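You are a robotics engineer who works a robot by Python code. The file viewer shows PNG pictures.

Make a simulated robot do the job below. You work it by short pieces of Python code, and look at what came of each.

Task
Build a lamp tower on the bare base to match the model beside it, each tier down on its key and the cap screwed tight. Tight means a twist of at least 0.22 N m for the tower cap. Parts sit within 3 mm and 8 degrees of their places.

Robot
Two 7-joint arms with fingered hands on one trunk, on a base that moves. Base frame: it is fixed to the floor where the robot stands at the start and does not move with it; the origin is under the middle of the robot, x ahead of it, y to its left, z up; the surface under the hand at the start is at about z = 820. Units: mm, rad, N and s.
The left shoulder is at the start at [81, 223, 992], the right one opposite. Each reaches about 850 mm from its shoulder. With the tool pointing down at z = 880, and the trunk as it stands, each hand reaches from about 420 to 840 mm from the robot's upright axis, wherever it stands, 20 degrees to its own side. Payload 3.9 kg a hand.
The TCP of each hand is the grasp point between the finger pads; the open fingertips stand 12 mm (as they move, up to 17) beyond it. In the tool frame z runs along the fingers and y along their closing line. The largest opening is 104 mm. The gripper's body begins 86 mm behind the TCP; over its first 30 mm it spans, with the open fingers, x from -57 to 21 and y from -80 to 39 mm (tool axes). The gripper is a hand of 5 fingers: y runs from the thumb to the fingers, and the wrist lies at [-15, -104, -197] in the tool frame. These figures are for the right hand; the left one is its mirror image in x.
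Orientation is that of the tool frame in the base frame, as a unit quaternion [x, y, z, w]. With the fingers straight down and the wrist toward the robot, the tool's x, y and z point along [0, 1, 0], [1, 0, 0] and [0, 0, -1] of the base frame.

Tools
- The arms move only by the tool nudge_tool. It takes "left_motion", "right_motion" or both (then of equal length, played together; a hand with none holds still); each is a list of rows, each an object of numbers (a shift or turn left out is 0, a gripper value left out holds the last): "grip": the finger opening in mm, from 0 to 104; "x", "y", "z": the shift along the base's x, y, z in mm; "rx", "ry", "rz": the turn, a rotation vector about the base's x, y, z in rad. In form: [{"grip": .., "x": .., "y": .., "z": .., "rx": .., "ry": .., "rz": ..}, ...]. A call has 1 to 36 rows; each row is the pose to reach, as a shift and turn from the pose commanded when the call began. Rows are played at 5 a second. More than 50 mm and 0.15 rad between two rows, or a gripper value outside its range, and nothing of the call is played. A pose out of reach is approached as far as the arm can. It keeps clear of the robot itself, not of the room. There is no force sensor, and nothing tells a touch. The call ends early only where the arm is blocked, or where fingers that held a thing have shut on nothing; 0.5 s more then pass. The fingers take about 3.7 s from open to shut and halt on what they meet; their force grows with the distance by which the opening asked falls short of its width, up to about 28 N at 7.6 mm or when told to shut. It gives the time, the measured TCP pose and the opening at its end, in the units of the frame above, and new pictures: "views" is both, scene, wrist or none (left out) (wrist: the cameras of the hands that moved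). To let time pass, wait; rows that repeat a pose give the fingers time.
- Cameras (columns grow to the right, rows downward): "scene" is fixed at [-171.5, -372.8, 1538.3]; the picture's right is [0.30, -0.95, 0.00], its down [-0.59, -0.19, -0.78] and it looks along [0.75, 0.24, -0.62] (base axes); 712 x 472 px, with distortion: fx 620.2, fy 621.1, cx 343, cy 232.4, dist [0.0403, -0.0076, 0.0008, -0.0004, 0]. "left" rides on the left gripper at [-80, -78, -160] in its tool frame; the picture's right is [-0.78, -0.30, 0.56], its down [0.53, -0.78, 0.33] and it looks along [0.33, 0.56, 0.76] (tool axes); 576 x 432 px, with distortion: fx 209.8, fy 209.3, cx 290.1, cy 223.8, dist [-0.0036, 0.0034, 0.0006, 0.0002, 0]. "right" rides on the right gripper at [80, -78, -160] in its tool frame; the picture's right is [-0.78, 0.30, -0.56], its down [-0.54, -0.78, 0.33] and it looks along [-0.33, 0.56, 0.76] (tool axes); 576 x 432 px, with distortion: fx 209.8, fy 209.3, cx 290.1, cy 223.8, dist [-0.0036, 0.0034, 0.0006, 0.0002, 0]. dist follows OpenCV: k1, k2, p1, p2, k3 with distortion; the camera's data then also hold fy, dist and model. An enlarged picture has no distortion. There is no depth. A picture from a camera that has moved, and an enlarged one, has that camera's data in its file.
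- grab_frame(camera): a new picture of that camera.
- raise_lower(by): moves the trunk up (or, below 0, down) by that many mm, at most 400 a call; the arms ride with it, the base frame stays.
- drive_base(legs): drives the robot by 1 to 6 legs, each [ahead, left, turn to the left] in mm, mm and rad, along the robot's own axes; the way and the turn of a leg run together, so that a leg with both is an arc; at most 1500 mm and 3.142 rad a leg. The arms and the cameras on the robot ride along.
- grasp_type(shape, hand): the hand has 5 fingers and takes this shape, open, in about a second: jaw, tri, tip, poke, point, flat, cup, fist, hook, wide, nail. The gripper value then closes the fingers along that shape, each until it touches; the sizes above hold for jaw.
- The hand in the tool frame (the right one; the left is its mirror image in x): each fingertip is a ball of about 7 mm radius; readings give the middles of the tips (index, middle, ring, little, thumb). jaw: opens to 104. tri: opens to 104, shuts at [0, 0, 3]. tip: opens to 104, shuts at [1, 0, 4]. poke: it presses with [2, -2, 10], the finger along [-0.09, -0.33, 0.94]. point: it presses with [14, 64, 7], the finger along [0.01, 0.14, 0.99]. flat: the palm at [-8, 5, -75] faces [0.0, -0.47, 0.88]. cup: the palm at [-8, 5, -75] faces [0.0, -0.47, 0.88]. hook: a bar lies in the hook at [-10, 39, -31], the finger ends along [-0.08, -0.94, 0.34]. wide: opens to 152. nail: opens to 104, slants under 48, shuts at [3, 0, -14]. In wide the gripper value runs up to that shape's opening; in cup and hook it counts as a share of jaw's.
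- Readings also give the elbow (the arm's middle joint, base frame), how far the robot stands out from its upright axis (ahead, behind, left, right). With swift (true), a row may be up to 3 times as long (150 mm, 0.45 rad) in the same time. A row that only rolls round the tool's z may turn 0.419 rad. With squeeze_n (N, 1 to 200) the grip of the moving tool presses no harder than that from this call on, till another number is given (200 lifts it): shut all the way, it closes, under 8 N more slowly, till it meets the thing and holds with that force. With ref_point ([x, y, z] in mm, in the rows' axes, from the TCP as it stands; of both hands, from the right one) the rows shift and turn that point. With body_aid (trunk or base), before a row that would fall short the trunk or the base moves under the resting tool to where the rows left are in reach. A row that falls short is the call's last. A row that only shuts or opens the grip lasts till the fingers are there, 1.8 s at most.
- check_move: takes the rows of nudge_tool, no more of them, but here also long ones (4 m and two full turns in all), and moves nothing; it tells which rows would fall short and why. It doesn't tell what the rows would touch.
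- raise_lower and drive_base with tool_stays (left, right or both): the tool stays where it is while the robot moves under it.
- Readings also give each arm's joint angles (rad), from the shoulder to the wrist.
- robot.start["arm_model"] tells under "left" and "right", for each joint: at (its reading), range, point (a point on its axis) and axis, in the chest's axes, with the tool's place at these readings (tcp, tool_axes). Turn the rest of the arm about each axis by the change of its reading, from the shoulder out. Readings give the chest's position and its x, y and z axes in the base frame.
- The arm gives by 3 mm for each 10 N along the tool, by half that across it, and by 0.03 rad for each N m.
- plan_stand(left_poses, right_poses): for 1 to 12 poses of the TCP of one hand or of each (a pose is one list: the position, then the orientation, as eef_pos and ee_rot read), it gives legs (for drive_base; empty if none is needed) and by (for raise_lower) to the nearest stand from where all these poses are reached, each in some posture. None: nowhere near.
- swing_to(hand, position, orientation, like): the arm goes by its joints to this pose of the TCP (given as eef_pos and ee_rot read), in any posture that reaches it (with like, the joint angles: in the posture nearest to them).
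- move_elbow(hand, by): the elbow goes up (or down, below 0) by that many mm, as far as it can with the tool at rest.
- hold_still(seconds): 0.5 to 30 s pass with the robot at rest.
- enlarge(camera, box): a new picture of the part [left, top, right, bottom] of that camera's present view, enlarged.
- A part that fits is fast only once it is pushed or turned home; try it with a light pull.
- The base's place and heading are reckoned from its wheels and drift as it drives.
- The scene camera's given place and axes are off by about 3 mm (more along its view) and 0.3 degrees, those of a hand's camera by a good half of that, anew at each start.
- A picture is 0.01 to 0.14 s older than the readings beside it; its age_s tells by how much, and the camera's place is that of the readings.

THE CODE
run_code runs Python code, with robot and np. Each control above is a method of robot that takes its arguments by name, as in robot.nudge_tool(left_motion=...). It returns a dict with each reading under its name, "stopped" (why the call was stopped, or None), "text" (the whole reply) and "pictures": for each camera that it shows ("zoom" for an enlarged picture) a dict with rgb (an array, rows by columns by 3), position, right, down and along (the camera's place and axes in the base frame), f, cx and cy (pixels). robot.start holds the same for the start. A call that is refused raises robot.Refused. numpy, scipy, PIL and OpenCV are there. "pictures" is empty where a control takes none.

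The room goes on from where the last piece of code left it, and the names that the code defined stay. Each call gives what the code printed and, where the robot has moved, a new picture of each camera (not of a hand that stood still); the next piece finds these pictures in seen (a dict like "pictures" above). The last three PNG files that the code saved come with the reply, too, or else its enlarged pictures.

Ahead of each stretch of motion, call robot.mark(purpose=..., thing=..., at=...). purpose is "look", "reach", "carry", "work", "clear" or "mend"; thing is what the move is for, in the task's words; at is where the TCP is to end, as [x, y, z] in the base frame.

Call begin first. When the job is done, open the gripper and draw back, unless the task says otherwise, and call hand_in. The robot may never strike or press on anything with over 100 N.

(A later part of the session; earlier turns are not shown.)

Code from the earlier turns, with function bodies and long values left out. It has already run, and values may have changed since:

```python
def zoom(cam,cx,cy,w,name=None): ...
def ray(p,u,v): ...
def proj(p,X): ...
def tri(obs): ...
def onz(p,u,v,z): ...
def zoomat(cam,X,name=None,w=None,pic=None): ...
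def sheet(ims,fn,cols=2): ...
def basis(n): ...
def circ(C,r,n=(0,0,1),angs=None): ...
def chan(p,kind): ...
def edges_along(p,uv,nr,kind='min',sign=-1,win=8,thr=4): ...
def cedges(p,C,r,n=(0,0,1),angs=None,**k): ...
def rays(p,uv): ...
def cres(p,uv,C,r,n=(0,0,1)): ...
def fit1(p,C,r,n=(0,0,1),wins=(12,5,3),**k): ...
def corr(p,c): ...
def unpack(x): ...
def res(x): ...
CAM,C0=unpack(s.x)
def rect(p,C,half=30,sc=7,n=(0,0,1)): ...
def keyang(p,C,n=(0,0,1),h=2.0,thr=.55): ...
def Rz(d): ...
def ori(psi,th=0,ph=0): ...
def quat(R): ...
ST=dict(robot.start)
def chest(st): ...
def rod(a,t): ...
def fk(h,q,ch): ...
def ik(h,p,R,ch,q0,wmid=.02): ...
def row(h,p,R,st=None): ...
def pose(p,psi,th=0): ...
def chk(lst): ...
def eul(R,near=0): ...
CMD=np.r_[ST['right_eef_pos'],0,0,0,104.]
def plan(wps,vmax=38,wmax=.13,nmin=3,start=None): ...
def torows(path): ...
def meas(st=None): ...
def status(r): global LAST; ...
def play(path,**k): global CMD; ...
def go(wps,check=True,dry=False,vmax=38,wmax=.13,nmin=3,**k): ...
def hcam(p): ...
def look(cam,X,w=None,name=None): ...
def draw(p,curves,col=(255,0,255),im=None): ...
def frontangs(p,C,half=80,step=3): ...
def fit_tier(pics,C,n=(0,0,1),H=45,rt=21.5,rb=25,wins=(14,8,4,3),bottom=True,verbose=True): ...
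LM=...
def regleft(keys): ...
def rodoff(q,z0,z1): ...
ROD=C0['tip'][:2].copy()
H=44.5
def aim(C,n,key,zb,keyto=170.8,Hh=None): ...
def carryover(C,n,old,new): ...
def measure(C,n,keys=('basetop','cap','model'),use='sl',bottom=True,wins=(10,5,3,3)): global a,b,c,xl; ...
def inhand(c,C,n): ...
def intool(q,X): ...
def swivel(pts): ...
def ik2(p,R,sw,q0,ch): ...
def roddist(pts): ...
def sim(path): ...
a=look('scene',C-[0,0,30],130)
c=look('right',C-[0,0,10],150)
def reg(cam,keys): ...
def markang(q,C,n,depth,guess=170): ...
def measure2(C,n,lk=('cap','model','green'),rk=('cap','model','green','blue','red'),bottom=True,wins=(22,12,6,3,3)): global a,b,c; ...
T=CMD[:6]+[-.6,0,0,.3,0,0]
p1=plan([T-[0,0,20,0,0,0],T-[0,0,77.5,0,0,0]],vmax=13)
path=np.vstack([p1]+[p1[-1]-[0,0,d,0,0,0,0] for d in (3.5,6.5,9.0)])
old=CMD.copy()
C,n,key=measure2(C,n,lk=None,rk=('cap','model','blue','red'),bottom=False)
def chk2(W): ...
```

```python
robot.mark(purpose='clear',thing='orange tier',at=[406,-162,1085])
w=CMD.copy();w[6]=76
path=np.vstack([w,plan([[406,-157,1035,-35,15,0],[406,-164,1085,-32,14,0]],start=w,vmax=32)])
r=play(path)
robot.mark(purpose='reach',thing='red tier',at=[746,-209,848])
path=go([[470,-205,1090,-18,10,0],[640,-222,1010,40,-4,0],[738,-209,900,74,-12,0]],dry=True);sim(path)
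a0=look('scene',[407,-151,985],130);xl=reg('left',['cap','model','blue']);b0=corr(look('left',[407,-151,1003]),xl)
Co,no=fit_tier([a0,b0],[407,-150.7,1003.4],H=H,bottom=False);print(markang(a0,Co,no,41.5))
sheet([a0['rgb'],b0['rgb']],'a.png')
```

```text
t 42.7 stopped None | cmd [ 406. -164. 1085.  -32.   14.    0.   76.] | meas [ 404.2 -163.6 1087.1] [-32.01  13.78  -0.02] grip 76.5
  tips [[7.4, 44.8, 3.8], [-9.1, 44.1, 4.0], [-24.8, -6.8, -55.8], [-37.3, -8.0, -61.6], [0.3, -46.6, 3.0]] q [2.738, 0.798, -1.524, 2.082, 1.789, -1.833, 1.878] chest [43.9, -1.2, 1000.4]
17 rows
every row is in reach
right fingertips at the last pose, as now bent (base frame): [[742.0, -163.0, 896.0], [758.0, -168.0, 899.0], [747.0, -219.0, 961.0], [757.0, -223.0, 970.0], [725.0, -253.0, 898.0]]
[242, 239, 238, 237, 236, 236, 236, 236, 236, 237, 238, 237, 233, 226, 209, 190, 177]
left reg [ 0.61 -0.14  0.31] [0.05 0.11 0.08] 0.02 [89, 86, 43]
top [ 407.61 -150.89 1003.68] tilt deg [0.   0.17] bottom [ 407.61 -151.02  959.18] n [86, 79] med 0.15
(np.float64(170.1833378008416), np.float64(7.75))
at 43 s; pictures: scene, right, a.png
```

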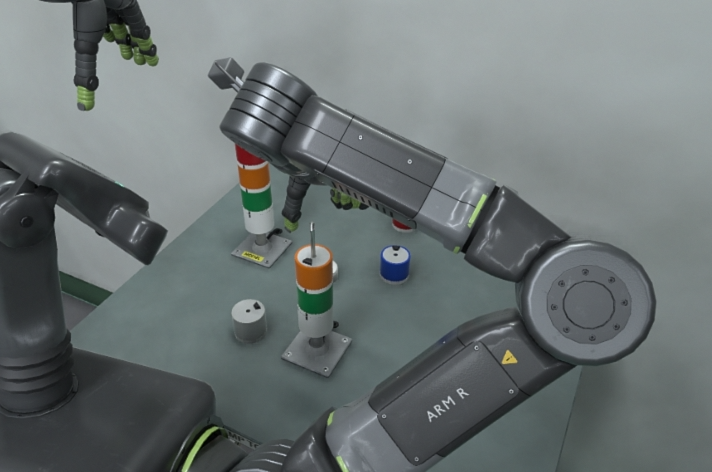

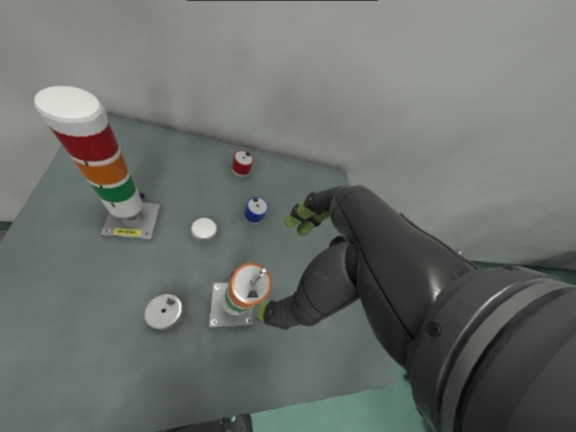

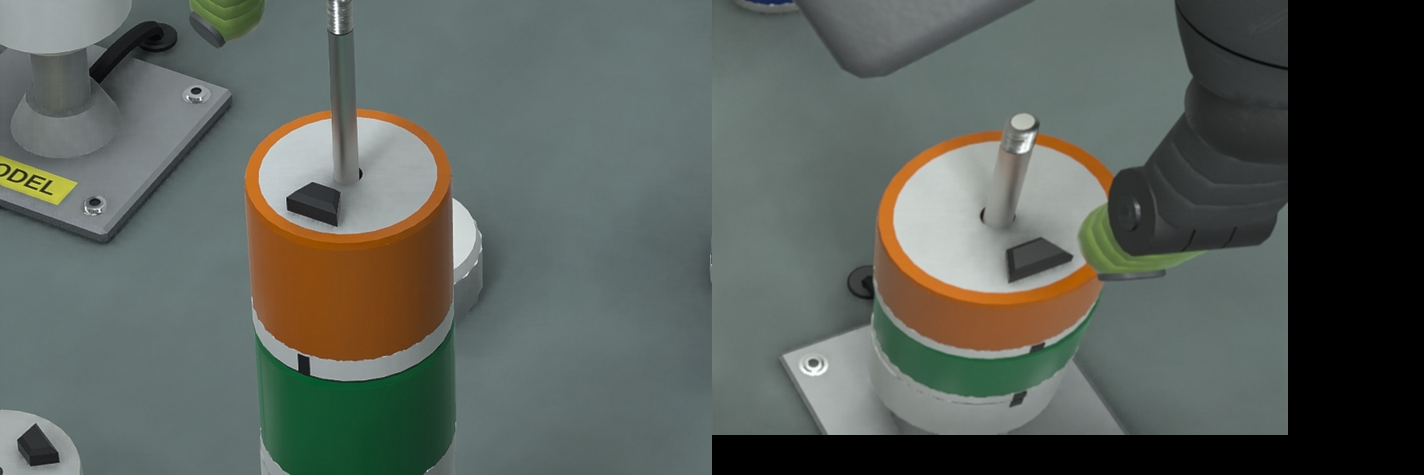

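```python
LM['orange']=(Co,21.5)
r=play(path);print(ST['right_elbow'])
c=look('right',C0['red'],130);Cc,nc=fit_tier([c],C0['red']+[0,2,-1],H=H,bottom=False,wins=(25,14,8,4,3))
print('red top in cmd frame',CMD[:3]+ori(*CMD[3:6])@intool(c,Cc))
sheet([draw(c,[circ(Cc,21.5,nc)])],'a.png',1)
```

```text
t 46.7 stopped None | cmd [ 738. -209.  900.   74.  -12.    0.   76.] | meas [ 737.4 -209.4  901.8] [ 74.07 -11.96   0.18] grip 76.5
  tips [[7.4, 44.8, 3.8], [-9.1, 44.1, 4.0], [-24.8, -6.8, -55.8], [-37.3, -8.0, -61.6], [0.3, -46.6, 3.0]] q [1.953, 0.408, -1.37, 0.593, 1.925, -1.349, -1.182] chest [46.0, -1.3, 999.5]
[384.9, -333.2, 1035.0]
top [ 745.54 -206.4   862.41] tilt deg [-0.09  0.08] bottom [ 745.61 -206.46  817.91] n [89] med 0.017
red top in cmd frame [ 745.88 -205.88  861.85]
at 47 s; pictures: scene, right, a.png
```

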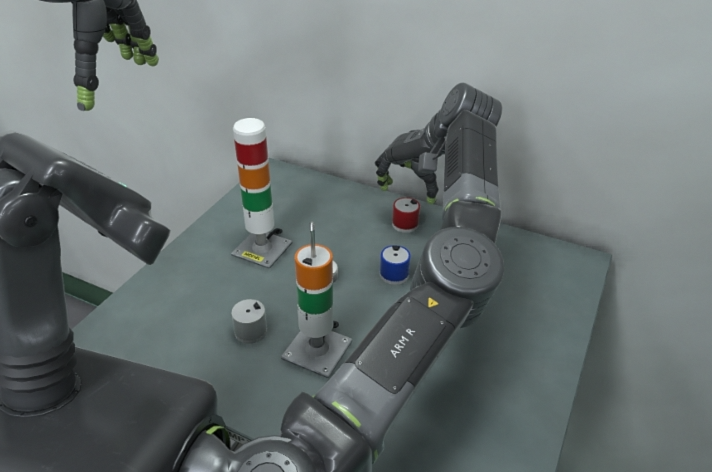

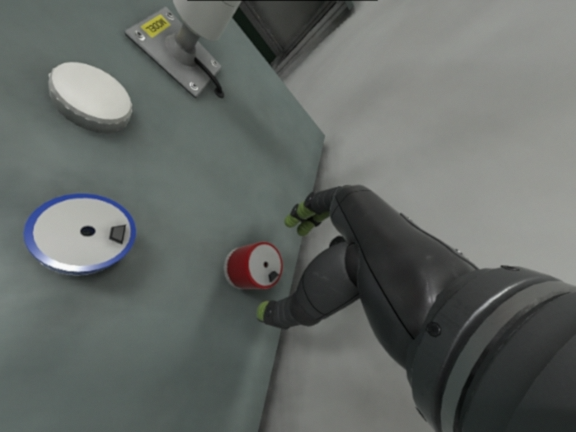

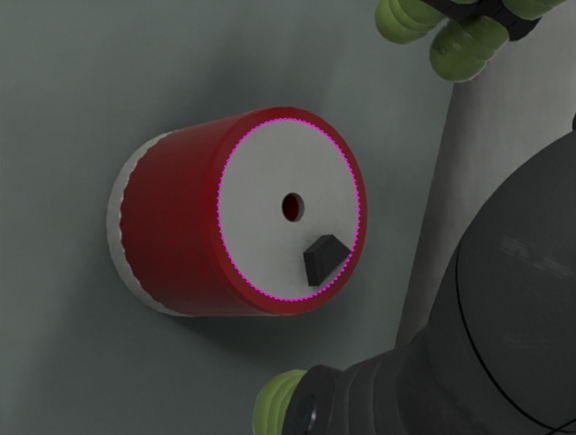

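```python
X=np.array([745.88,-205.88,861.85]);d=ori(76,-12)@[-.3,-1,3.5]
T=np.r_[X[:2]-d[:2],847,76,-12,0,68];print(T)
robot.mark(purpose='reach',thing='red tier',at=list(map(float,T[:3])))
path=plan([T+[-1.5,-.5,28,-.5,0,0,4],T],vmax=20)
t=robot.check_move(right_motion=torows(path))['text'];print(t[:100]);assert 'every row' in t
path=np.vstack([path,np.r_[path[-1][:6],0]])
r=play(path,squeeze_n=14)
c=look('right',C0['red']-[0,0,10],150);Cc,nc=fit_tier([c],Cc,H=H,bottom=False,wins=(20,14,8,4,3));print(intool(c,Cc),keyang(c,Cc,nc)[:2])
W=[[738,-207,895,72,-12,0],[630,-215,1010,25,-12,0],[490,-180,1098,-25,-12,0],[409,-153,1101,-45,-12,0]]
path=go(W,dry=True);sim(path)
```

```text
[ 745.13 -204.66  847.     76.    -12.      0.     68.  ]
every row is in reach
right fingertips at the last pose, as now bent (base frame): [[748.0, -159.0, 
t 50.8 stopped None | cmd [ 745.13 -204.66  847.     76.    -12.      0.      0.  ] | meas [ 744.  -204.1  846.9] [ 76.   -12.12  -0.22] grip 41.1
  tips [[8.9, 27.4, 3.6], [-9.4, 26.1, 3.9], [-24.4, -6.8, -64.8], [-36.1, -6.6, -70.4], [0.0, -30.7, 3.2]] q [1.859, 0.396, -1.381, 0.576, 1.946, -1.279, -1.267] chest [45.9, -0.2, 1000.2]
top [ 745.77 -204.26  862.31] tilt deg [-0.14 -0.19] bottom [ 745.88 -204.11  817.81] n [61] med 0.015
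[ -5.47   0.79 -15.98] (np.float64(-32.90390537645953), np.float64(14.296057869667507))
19 rows
every row is in reach
right fingertips at the last pose, as now bent (base frame): [[432.0, -166.0, 1097.0], [419.0, -178.0, 1100.0], [396.0, -156.0, 1171.0], [388.0, -162.0, 1178.0], [385.0, -131.0, 1099.0]]
[174, 183, 208, 218, 216, 209, 201, 194, 188, 185, 185, 185, 187, 201, 212, 223, 234, 243, 247]
at 51 s; pictures: scene, right, 443_zoom.png
```

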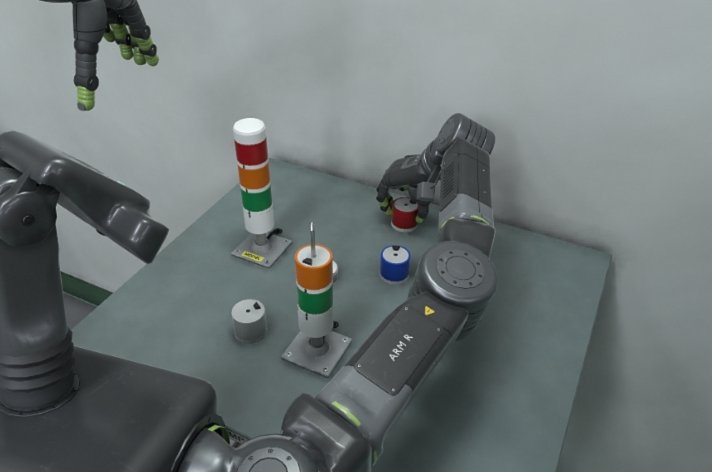

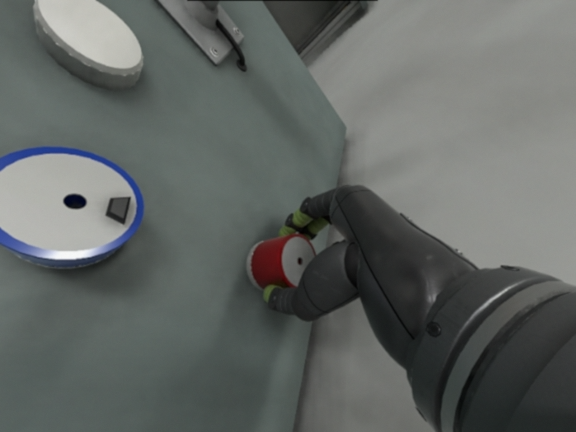

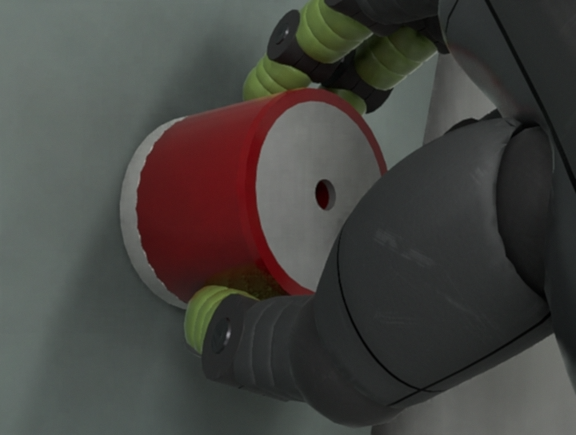

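```python
robot.mark(purpose='carry',thing='red tier',at=[408,-152,1031])
r=play(path)
C=CMD[:3]+ori(*CMD[3:6])@[-5.47,.79,-15.98]+[-1.5,1.5,2];n=np.array([0,0,1.])
C,n,key=measure2(C,n,lk=('cap','model','orange'),rk=('cap','model','orange','blue'));print(markang(a,C,n,41.5,195),intool(c,C))
```

```text
t 55.1 stopped None | cmd [ 409. -153. 1101.  -45.  -12.    0.    0.] | meas [ 406.8 -153.  1104.4] [-44.82 -12.09  -0.07] grip 41.0
  tips [[8.9, 27.4, 3.6], [-9.4, 26.1, 3.9], [-24.9, -4.8, -65.8], [-37.1, -6.1, -70.2], [0.0, -30.7, 3.2]] q [2.937, 0.401, -1.902, 1.724, 2.0, -2.012, 1.737] chest [44.5, 0.6, 1000.8]
left reg [ -5.    -1.24 -55.52] [ 0.81 -2.56  0.74] 0.217 [8, 3, 9]
right reg [2.39 1.52 0.48] [-0.22  0.04  0.07] 0.048 [87, 0, 86, 90]
top [ 407.83 -154.15 1119.96] tilt deg [0.17 0.22] bottom [ 407.7  -154.32 1075.46] n [61] med 0.013
top [ 407.72 -154.04 1119.85] tilt deg [ 0.22 -0.06] bottom [ 407.55 -154.   1075.35] n [89, 52, 1, 3, 61, 31] med 0.099
mark (np.float64(192.95437140688432), np.float64(4.0)) off top [ 0.77 -3.34] off bottom [ 0.6  -3.29]
(np.float64(194.40495115978223), np.float64(7.0)) [ -5.37   0.46 -16.13]
at 55 s; pictures: scene, right, a.png
```

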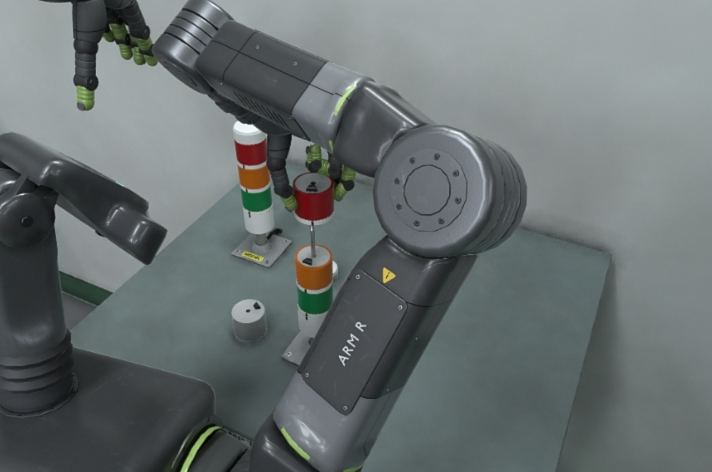

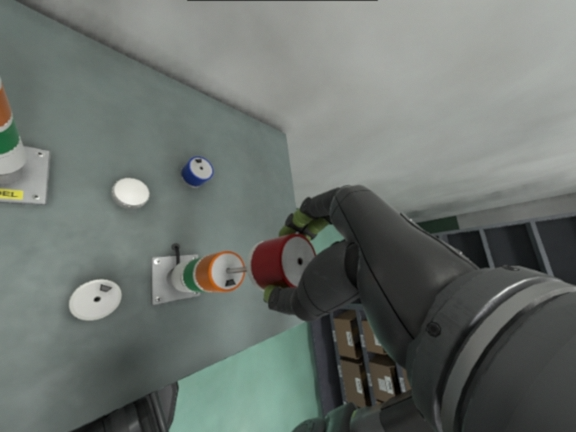

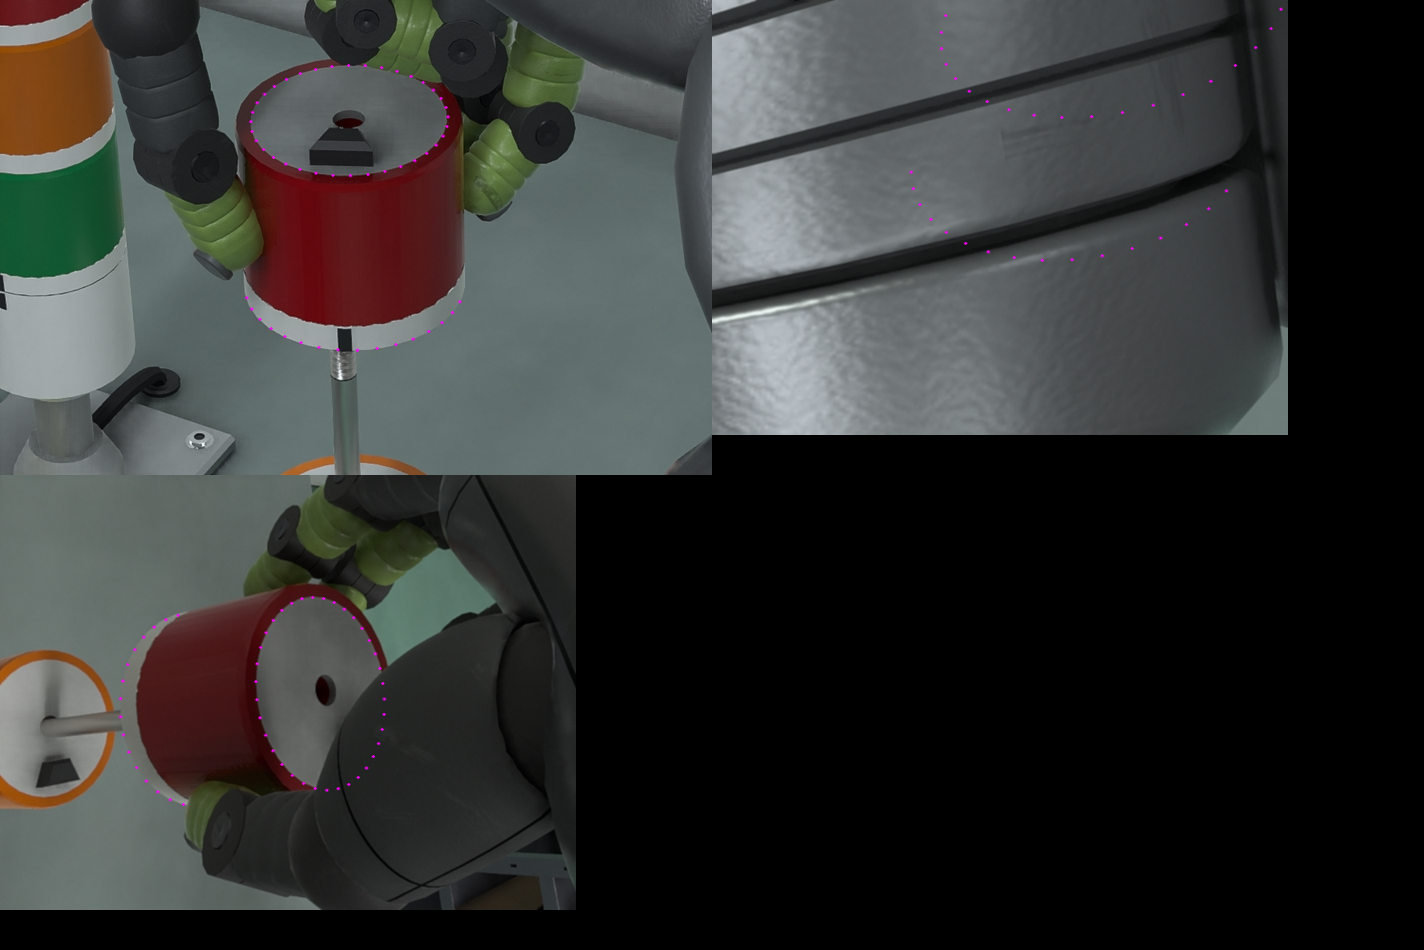

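```python
print(rodoff(c,1008,1040),ST['left_eef_pos'])
T=aim(C,np.array([0,0,1.]),None,1062.5);print(T)
path=plan([T],vmax=8,nmin=6);N=len(path)
sfrac=np.linalg.norm(path[:,:3]-CMD[:3],axis=1);sfrac/=sfrac[-1]
lm=[dict(x=0.,y=float(95*f),z=float(-45*f)) for f in sfrac]
t=robot.check_move(right_motion=torows(path),left_motion=lm)['text'];print(t[:300]);assert 'every row' in t
old=CMD.copy();r=play(path,left_motion=lm);LEFT_MOVED=True;print(ST['left_eef_pos'])
C,n=carryover(C,n,old,CMD)
C,n,key=measure2(C,n,lk=None,rk=('cap','orange','blue'));print(markang(a,C,n,41.5,195),intool(c,C),rodoff(c,1008,1030))
```

```text
(array([ 0.98, -0.19,  0.  ]), array([ 3.14, -2.78])) [367.9, 55.9, 1243.9]
[ 408.23 -149.66 1088.15  -45.    -12.      0.  ]
every row is in reach
left fingertips at the last pose, as now bent (base frame): [[423.0, 144.0, 1197.0], [424.0, 161.0, 1196.0], [425.0, 178.0, 1200.0], [422.0, 193.0, 1219.0], [306.0, 150.0, 1198.0]]
right fingertips at the last pose, as now bent (base frame): [[432.0, -163.0, 1084.0], [419.0, -1
t 57.6 stopped None | cmd [ 408.23 -149.66 1088.15  -45.    -12.      0.      0.  ] | meas [ 407.4 -148.7 1089.2] [-44.82 -12.09  -0.07] grip 41.0
  tips [[8.9, 27.4, 3.6], [-9.4, 26.1, 3.9], [-24.9, -4.8, -65.8], [-37.1, -6.1, -70.2], [0.0, -30.7, 3.2]] q [2.918, 0.4, -1.902, 1.763, 2.002, -1.988, 1.777] chest [43.9, 0.4, 1001.3]
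[363.7, 150.4, 1199.0]
right reg [0.11 0.93 2.04] [-0.1   0.03  0.05] 0.049 [85, 74, 90]
top [ 407.5  -150.22 1106.21] tilt deg [0.19 0.27] bottom [ 407.35 -150.43 1061.71] n [61] med 0.023
top [ 407.4  -150.04 1106.13] tilt deg [ 0.16 -0.09] bottom [ 407.28 -149.96 1061.63] n [78, 46, 61, 33] med 0.118
mark (np.float64(192.98251064018294), np.float64(4.0)) off top [0.44 0.67] off bottom [0.32 0.74]
(np.float64(194.47086104557286), np.float64(7.25)) [ -5.39   0.52 -16.05] (array([ 0.98, -0.18,  0.  ]), array([ 3.16, -2.77]))
at 58 s; pictures: scene, right, left, a.png
```

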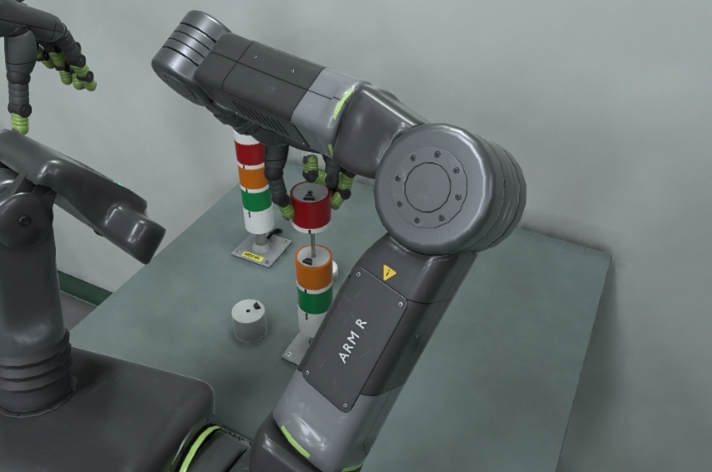

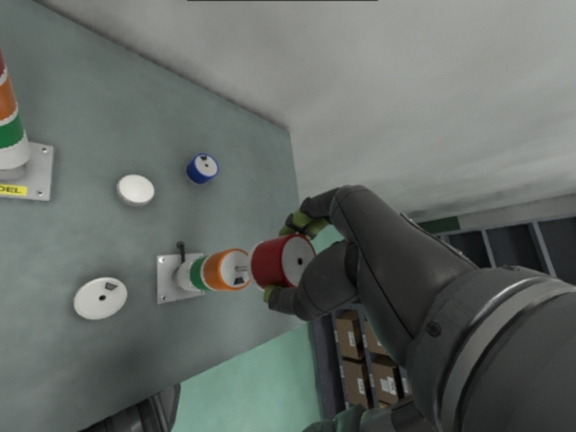

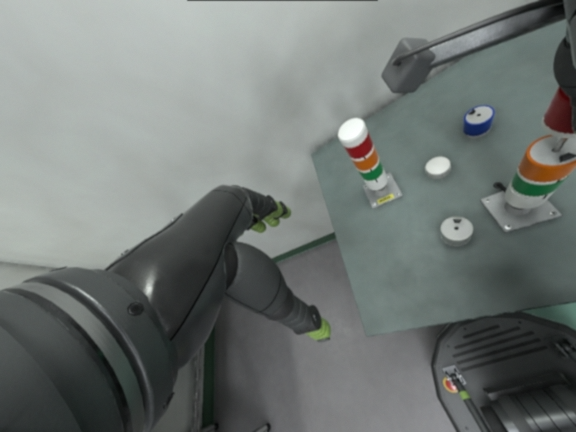

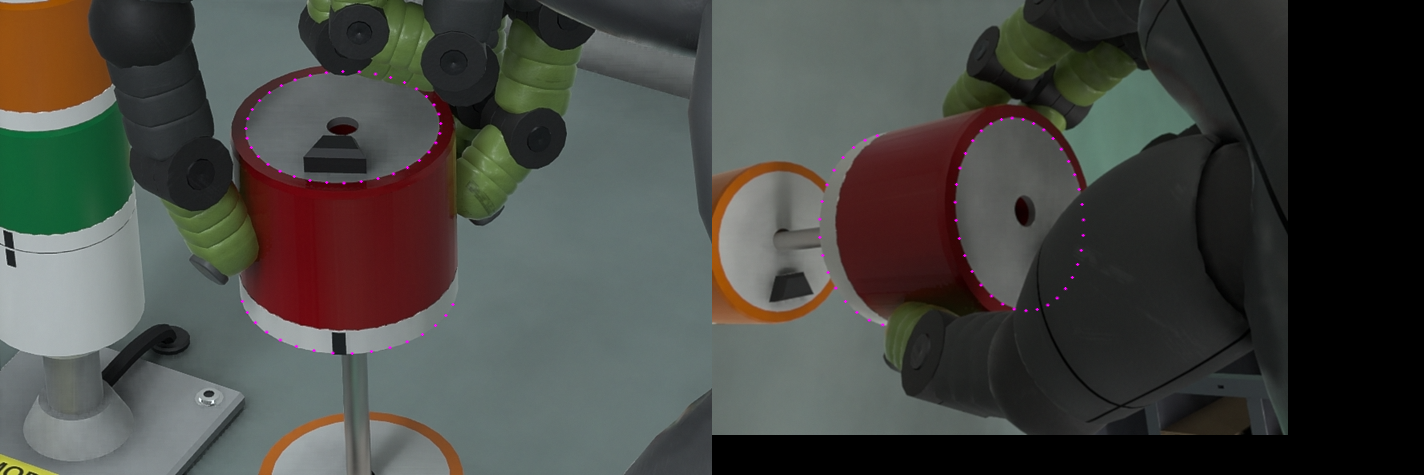

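```python
T=CMD[:6]+[-.2,-.7,0,0,0,0]
path=np.array([np.r_[T-[0,0,d,0,0,0],0] for d in (.8,3.5,8,13)])
old=CMD.copy();r=play(path);C,n=carryover(C,n,old,CMD);print('expect',C)
C,n,key=measure2(C,n,lk=None,rk=('cap','orange','blue'));key=markang(a,C,n,41.5,195)[0];print(key,intool(c,C))
```

```text
t 58.9 stopped None | cmd [ 408.03 -150.36 1075.15  -45.    -12.      0.      0.  ] | meas [ 406.1 -151.  1079. ] [-44.82 -12.09  -0.07] grip 41.0
  tips [[8.9, 27.4, 3.6], [-9.4, 26.1, 3.9], [-24.9, -4.8, -65.8], [-37.1, -6.1, -70.2], [0.0, -30.7, 3.2]] q [2.906, 0.41, -1.908, 1.803, 1.998, -1.969, 1.806] chest [44.0, 0.5, 1001.3]
expect [ 407.2  -150.74 1093.13]
right reg [0.06 1.73 1.41] [-0.15  0.12  0.15] 0.049 [85, 63, 90]
top [ 407.3  -150.73 1093.89] tilt deg [0.22 0.19] bottom [ 407.13 -150.88 1049.39] n [61] med 0.015
top [ 407.15 -150.78 1093.56] tilt deg [ 0.18 -0.08] bottom [ 407.01 -150.72 1049.06] n [75, 52, 61, 46] med 0.106
mark (np.float64(193.00781358977127), np.float64(4.0)) off top [ 0.2  -0.08] off bottom [ 0.06 -0.02]
194.47854475648998 [ -5.42   0.52 -15.97]
at 59 s; pictures: scene, right, a.png
```

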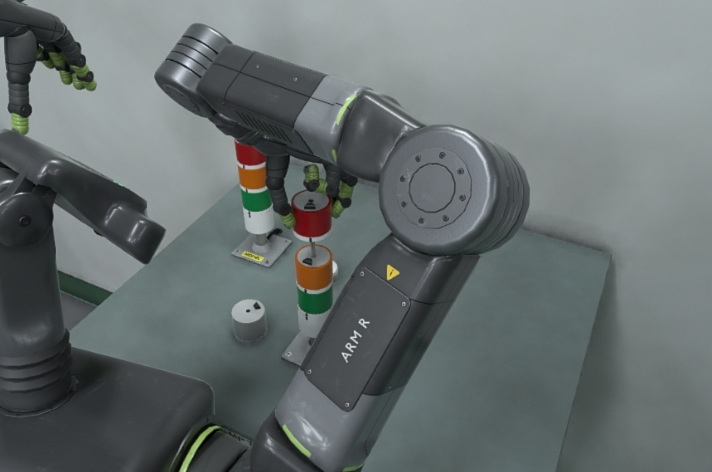

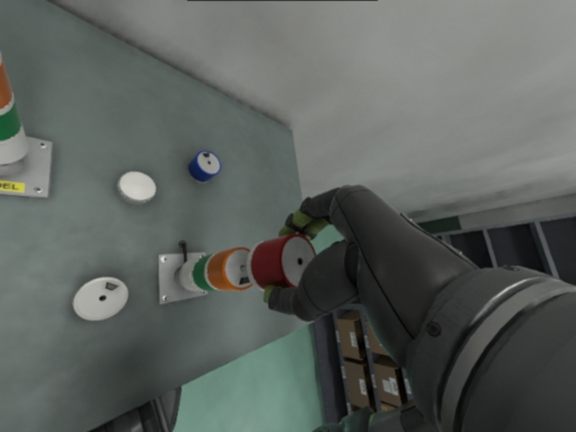

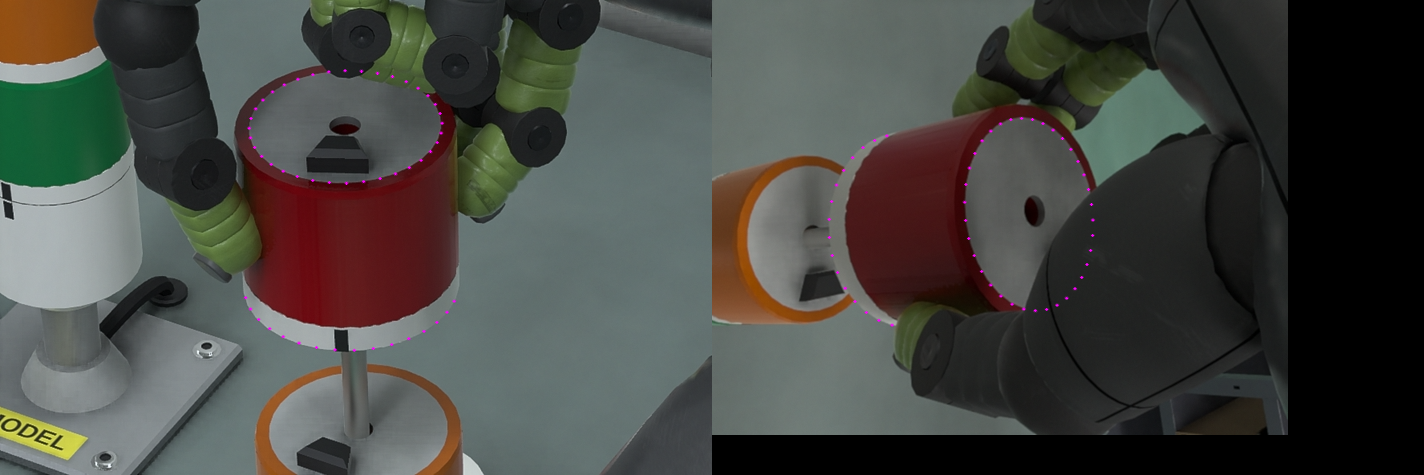

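```python
def twist(w,piv_tool,dpsi,dz=0,shift=(0,0)):
    w=np.array(w,float);pv=w[:3]+ori(*w[3:6])@piv_tool
    v=w.copy();v[3]+=dpsi;v[:3]=pv+np.r_[shift,dz]-ori(*v[3:6])@piv_tool;return v
piv=np.array([-5.42,.52,-15.97])
W=[twist(CMD,piv,-12,-19),twist(CMD,piv,-24.3,-37.5)]
old=CMD.copy();r=go(W,vmax=9,wmax=.1)
C=C-[0,0,37.5]
C,n,key=measure2(C,n,lk=None,rk=('cap','blue'),bottom=False);print(key,intool(c,C))
```

```text
7 rows
t 60.7 stopped None | cmd [ 408.67 -150.94 1037.65  -69.3   -12.      0.      0.  ] | meas [ 407.8 -151.  1038.7] [-69.53 -12.17  -0.25] grip 41.6
  tips [[7.5, 26.9, 4.1], [-8.1, 26.2, 4.6], [-24.9, -4.8, -65.8], [-36.9, -5.4, -70.5], [-0.7, -30.6, 3.0]] q [2.869, 0.318, -2.051, 1.749, 2.159, -2.004, 2.19] chest [43.4, -0.1, 1000.0]
right reg [-0.08  0.74  0.88] [-0.18 -0.06  0.2 ] 0.057 [86, 90]
top [ 409.04 -148.17 1060.46] tilt deg [1.63 4.09] bottom [ 407.77 -151.35 1016.09] n [40] med 0.045
top [ 408.86 -147.81 1061.  ] tilt deg [3.61 3.99] bottom [ 406.06 -150.91 1016.7 ] n [8, 39] med 0.053
mark (np.float64(0.0), np.float64(0.0)) off top [1.9 2.9] off bottom [-0.9  -0.21]
0.0 [ -3.75  -2.24 -23.5 ]
at 61 s; pictures: scene, right, a.png
```

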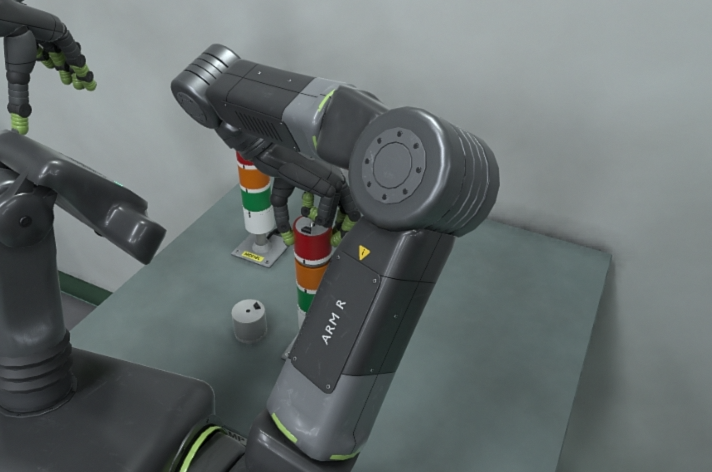

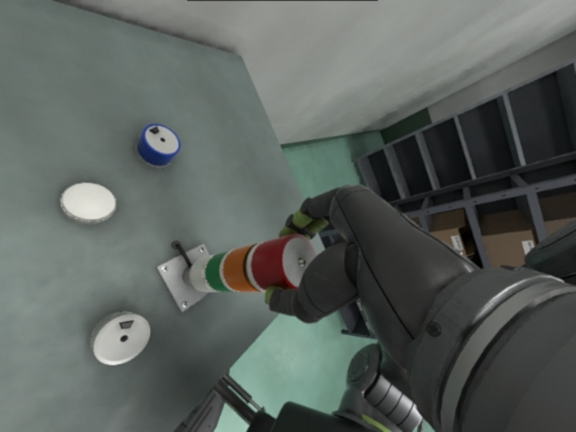

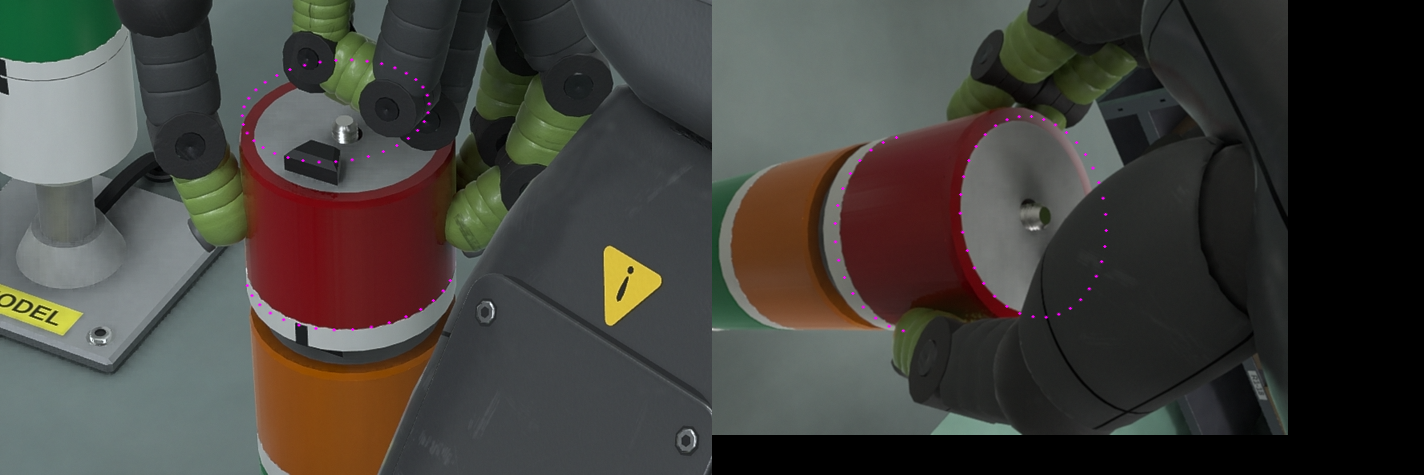

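```python
C,n=fit_tier([a,c],[407,-150.7,1055.5],H=H,rb=24.85,wins=(6,4,3,3));key=markang(a,C,n,41.5);print(key,intool(c,C))
sheet([draw(q,[circ(C,21.5,n,np.arange(0,360,10.)),circ(C-H*n,24.85,n,frontangs(q,C,step=10))]) for q in (a,c)],'a.png')
```

```text
top [ 407.52 -150.91 1055.53] tilt deg [ 0.59 -0.45] bottom [ 407.06 -150.56 1011.03] n [57, 51, 29, 52] med 0.09
(np.float64(172.17417965285216), np.float64(7.5)) [ -4.92   0.16 -17.65]
at 61 s; pictures: a.png
```

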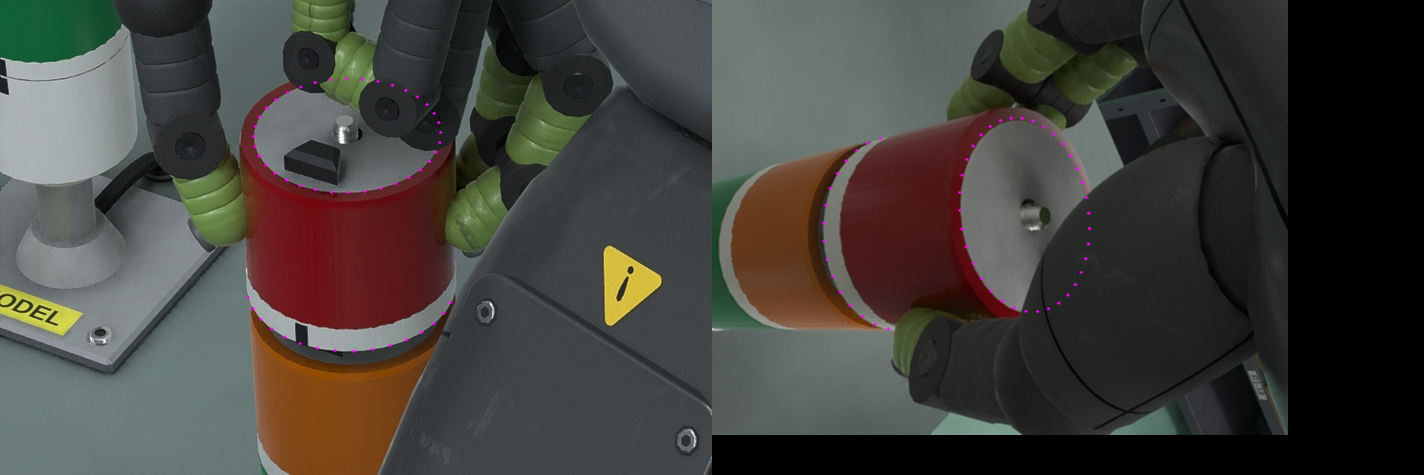

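```python
path=np.array([twist(CMD,piv,dp,-d,(-.2,0)) for dp,d in ((-1.6,2),(-1.9,4.5),(-1.9,6.7),(-1.9,8.3))])
r=play(path)
a=look('scene',[407,-151,1020],130)
C,n=fit_tier([a],[407,-150.7,1048.4],H=H,rb=24.85,wins=(6,4,3,3));print(markang(a,C,n,41.5))
def zon(q,C):
    o=q['position'];d=C-o;t=((ROD-o[:2])@d[:2])/(d[:2]@d[:2]);return o+d*t
print('top on the rod axis',zon(a,C))
sheet([a['rgb'],look('right',C-[0,0,20],150)['rgb']],'a.png')
```

```text
t 61.7 stopped None | cmd [ 408.51 -151.   1029.35  -71.2   -12.      0.      0.  ] | meas [ 405.9 -150.2 1031.3] [-71.14 -12.23  -0.06] grip 41.6
  tips [[7.5, 26.9, 4.1], [-8.1, 26.2, 4.6], [-24.9, -4.8, -65.8], [-36.9, -5.4, -70.5], [0.6, -31.4, 3.3]] q [2.861, 0.312, -2.059, 1.756, 2.169, -1.997, 2.224] chest [43.4, -0.2, 1000.0]
top [ 407.4  -150.43 1048.72] tilt deg [0.32 0.  ] bottom [ 407.15 -150.44 1004.22] n [54, 42] med 0.044
(np.float64(169.5844418880337), np.float64(7.5))
top on the rod axis [ 406.92 -150.62 1049.12]
at 62 s; pictures: scene, right, a.png
```

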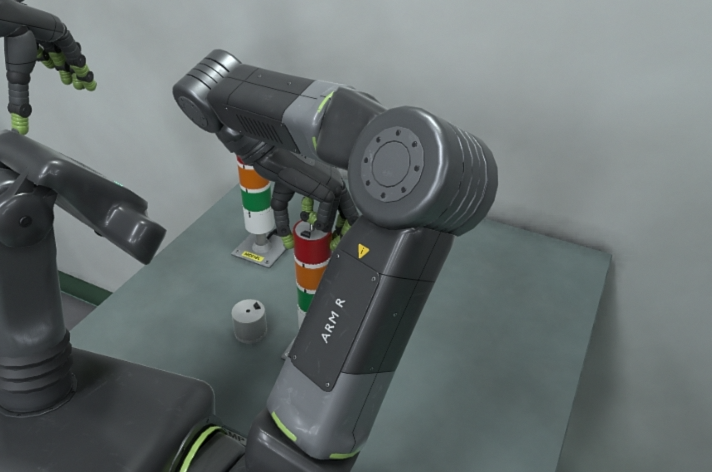

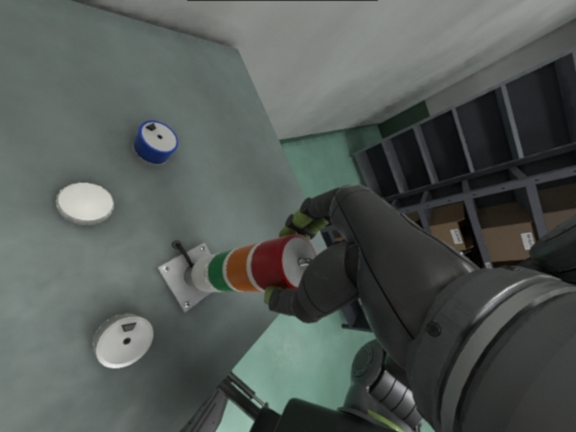

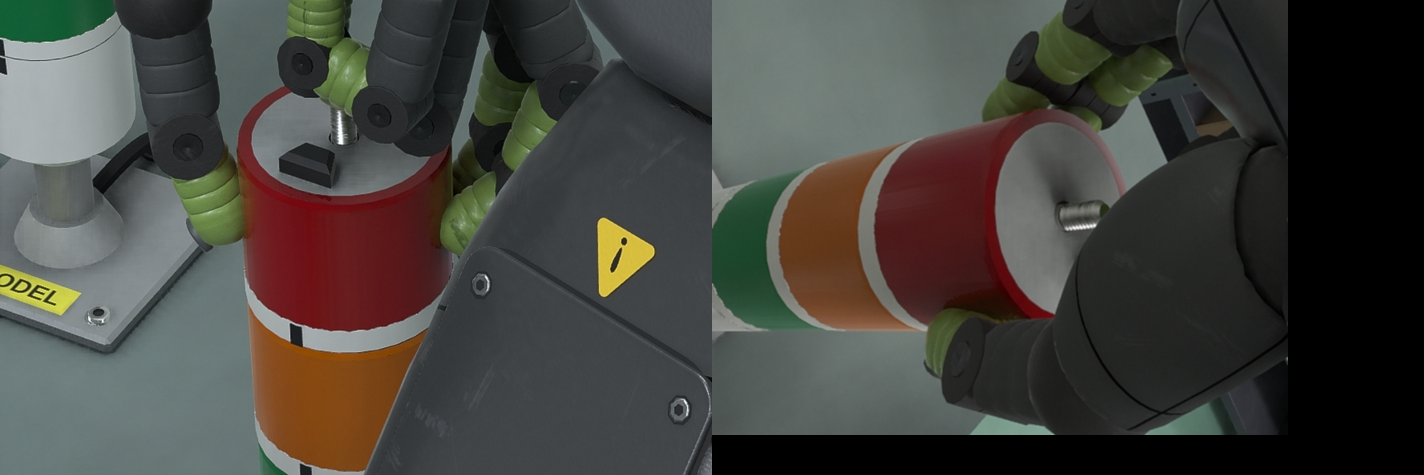

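```python
robot.mark(purpose='clear',thing='red tier',at=[410,-152,1088])
w=CMD.copy();w[6]=76
path=np.vstack([w,plan([[408.5,-151,1058,-62,-11,0],[412,-152,1088,-44,-8,0]],start=w,vmax=30)])
t=robot.check_move(right_motion=torows(path))['text'];print(t[:100]);assert 'every row' in t
r=play(path)
path=go([[470,-160,1090,5,-3,0],[545,-135,1020,85,0,0],[563,-108,930,113,0,0],[564,-106,880,115,0,0]],dry=True,wmax=.14);sim(path)
for z in (1085,1066):
  for ps in (110,120,130,140,150):
    print(z,ps,chk2([[545,-135,1020,85,0,0],[564,-106,832,115,0,0],[520,-140,1080,115,0,0],[408,-151,z,ps,0,0],[408,-151,1064,40,0,0],[408,-151,1062,-70,0,0]]))
```

```text
every row is in reach
right fingertips at the last pose, as now bent (base frame): [[435.0, -165.0, 
t 64.5 stopped None | cmd [ 412. -152. 1088.  -44.   -8.    0.   76.] | meas [ 410.8 -150.3 1088.9] [-43.98  -8.16  -0.15] grip 76.3
  tips [[9.2, 45.5, 3.9], [-9.3, 45.0, 3.5], [-25.4, -7.4, -55.2], [-35.1, -9.2, -62.1], [0.0, -47.6, 3.6]] q [2.918, 0.445, -1.88, 1.796, 1.97, -1.953, 1.801] chest [43.5, -0.2, 999.9]
24 rows
every row is in reach
right fingertips at the last pose, as now bent (base frame): [[535.0, -69.0, 877.0], [552.0, -61.0, 877.0], [588.0, -101.0, 936.0], [599.0, -99.0, 943.0], [583.0, -148.0, 878.0]]
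[240, 240, 239, 237, 235, 233, 232, 232, 231, 230, 229, 228, 227, 226, 225, 223, 219, 214, 204, 191, 175, 163, 158, 156]
1085 110 every row is in reach
1085 120 every row is in reach
1085 130 every row is in reach
1085 140 right hand would fall short: row 4, 5 (row 4: joint 1, 6 at its end (1 is at the shoulder); short by 45.0 mm and 2.304 rad; another posture of the arm reaches the last pose; with body_aid the robot looks for a place from which the rows are in reach)
1085 150 right hand would fall short: row 4, 5 (row 4: joint 1, 6 at its end (1 is at the shoulder); short by 43.0 mm and 2.147 rad; another posture of the arm reaches the last pose; with body_aid the robot looks for a place from which the rows are in reach)
1066 110 every row is in reach
1066 120 every row is in reach
1066 130 every row is in reach
1066 140 right hand would fall short: row 4, 5 (row 4: joint 1, 6 at its end (1 is at the shoulder); short by 42.0 mm and 2.147 rad; another posture of the arm reaches the last pose; with body_aid the robot looks for a place from which the rows are in reach)
1066 150 right hand would fall short: row 4, 5 (row 4: joint 1, 6 at its end (1 is at the shoulder); short by 40.0 mm and 1.972 rad; another posture of the arm reaches the last pose; with body_aid the robot looks for a place from which the rows are in reach)
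at 64 s; pictures: scene, right
```

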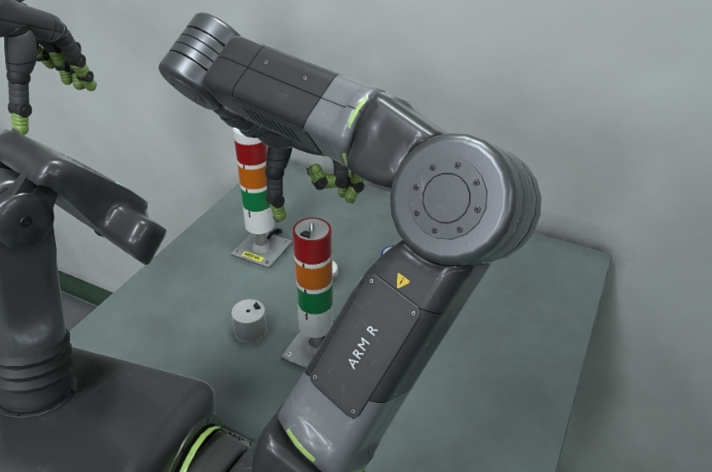

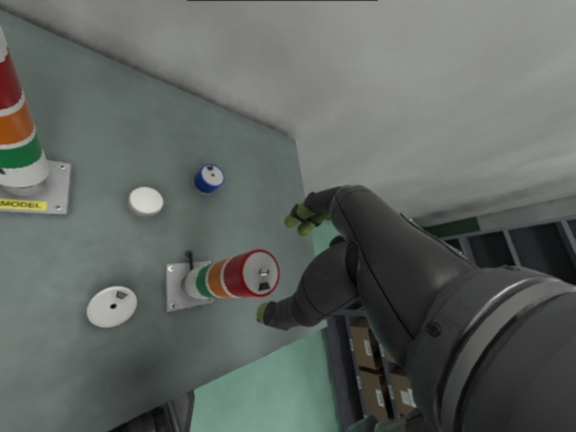

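```python
a0=look('scene',[407,-151,1030],130);x=reg('right',['cap','blue']);c0=corr(look('right',[407,-151,1048],130),x)
Cr,nr=fit_tier([a0],[407,-150.7,1048.7],H=H,bottom=False,wins=(6,4,3));print(zon(a0,Cr),markang(a0,Cr,nr,41.5))
robot.mark(purpose='reach',thing='tower cap',at=[564,-106,833])
r=play(path);print(ST['right_elbow'])
c=look('right',C0['cap'],130);Cc,nc=fit_tier([c],C0['cap']+[0,2,-1],H=20,rt=23,bottom=False,wins=(20,14,8,4,3))
print('cap top in cmd frame',CMD[:3]+ori(*CMD[3:6])@intool(c,Cc))
sheet([a0['rgb'],c0['rgb'],draw(c,[circ(Cc,23,nc)])],'a.png')
```

```text
right reg [0.63 0.26 0.3 ] [ 0.09 -0.23  0.07] 0.054 [87, 90]
top [ 409.33 -149.33 1046.93] tilt deg [-0.09  0.03] bottom [ 409.4  -149.35 1002.43] n [90] med 0.033
[ 406.8  -150.3  1049.08] (np.float64(169.7411928830854), np.float64(7.75))
t 69.6 stopped None | cmd [ 564. -106.  880.  115.    0.    0.   76.] | meas [ 564.5 -106.7  880. ] [115.07  -0.09   0.14] grip 76.3
  tips [[9.2, 45.5, 3.9], [-9.3, 45.0, 3.5], [-25.4, -7.4, -55.2], [-35.1, -9.2, -62.1], [0.0, -47.6, 3.6]] q [1.888, 0.506, -1.386, 1.18, 2.161, -1.606, -1.248] chest [45.3, 0.0, 1001.5]
[375.1, -366.2, 1012.3]
top [ 563.41 -102.71  837.25] tilt deg [0.01 0.18] bottom [ 563.41 -102.78  817.25] n [87] med 0.03
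cap top in cmd frame [ 562.68 -102.04  837.87]
at 70 s; pictures: scene, right, a.png
```

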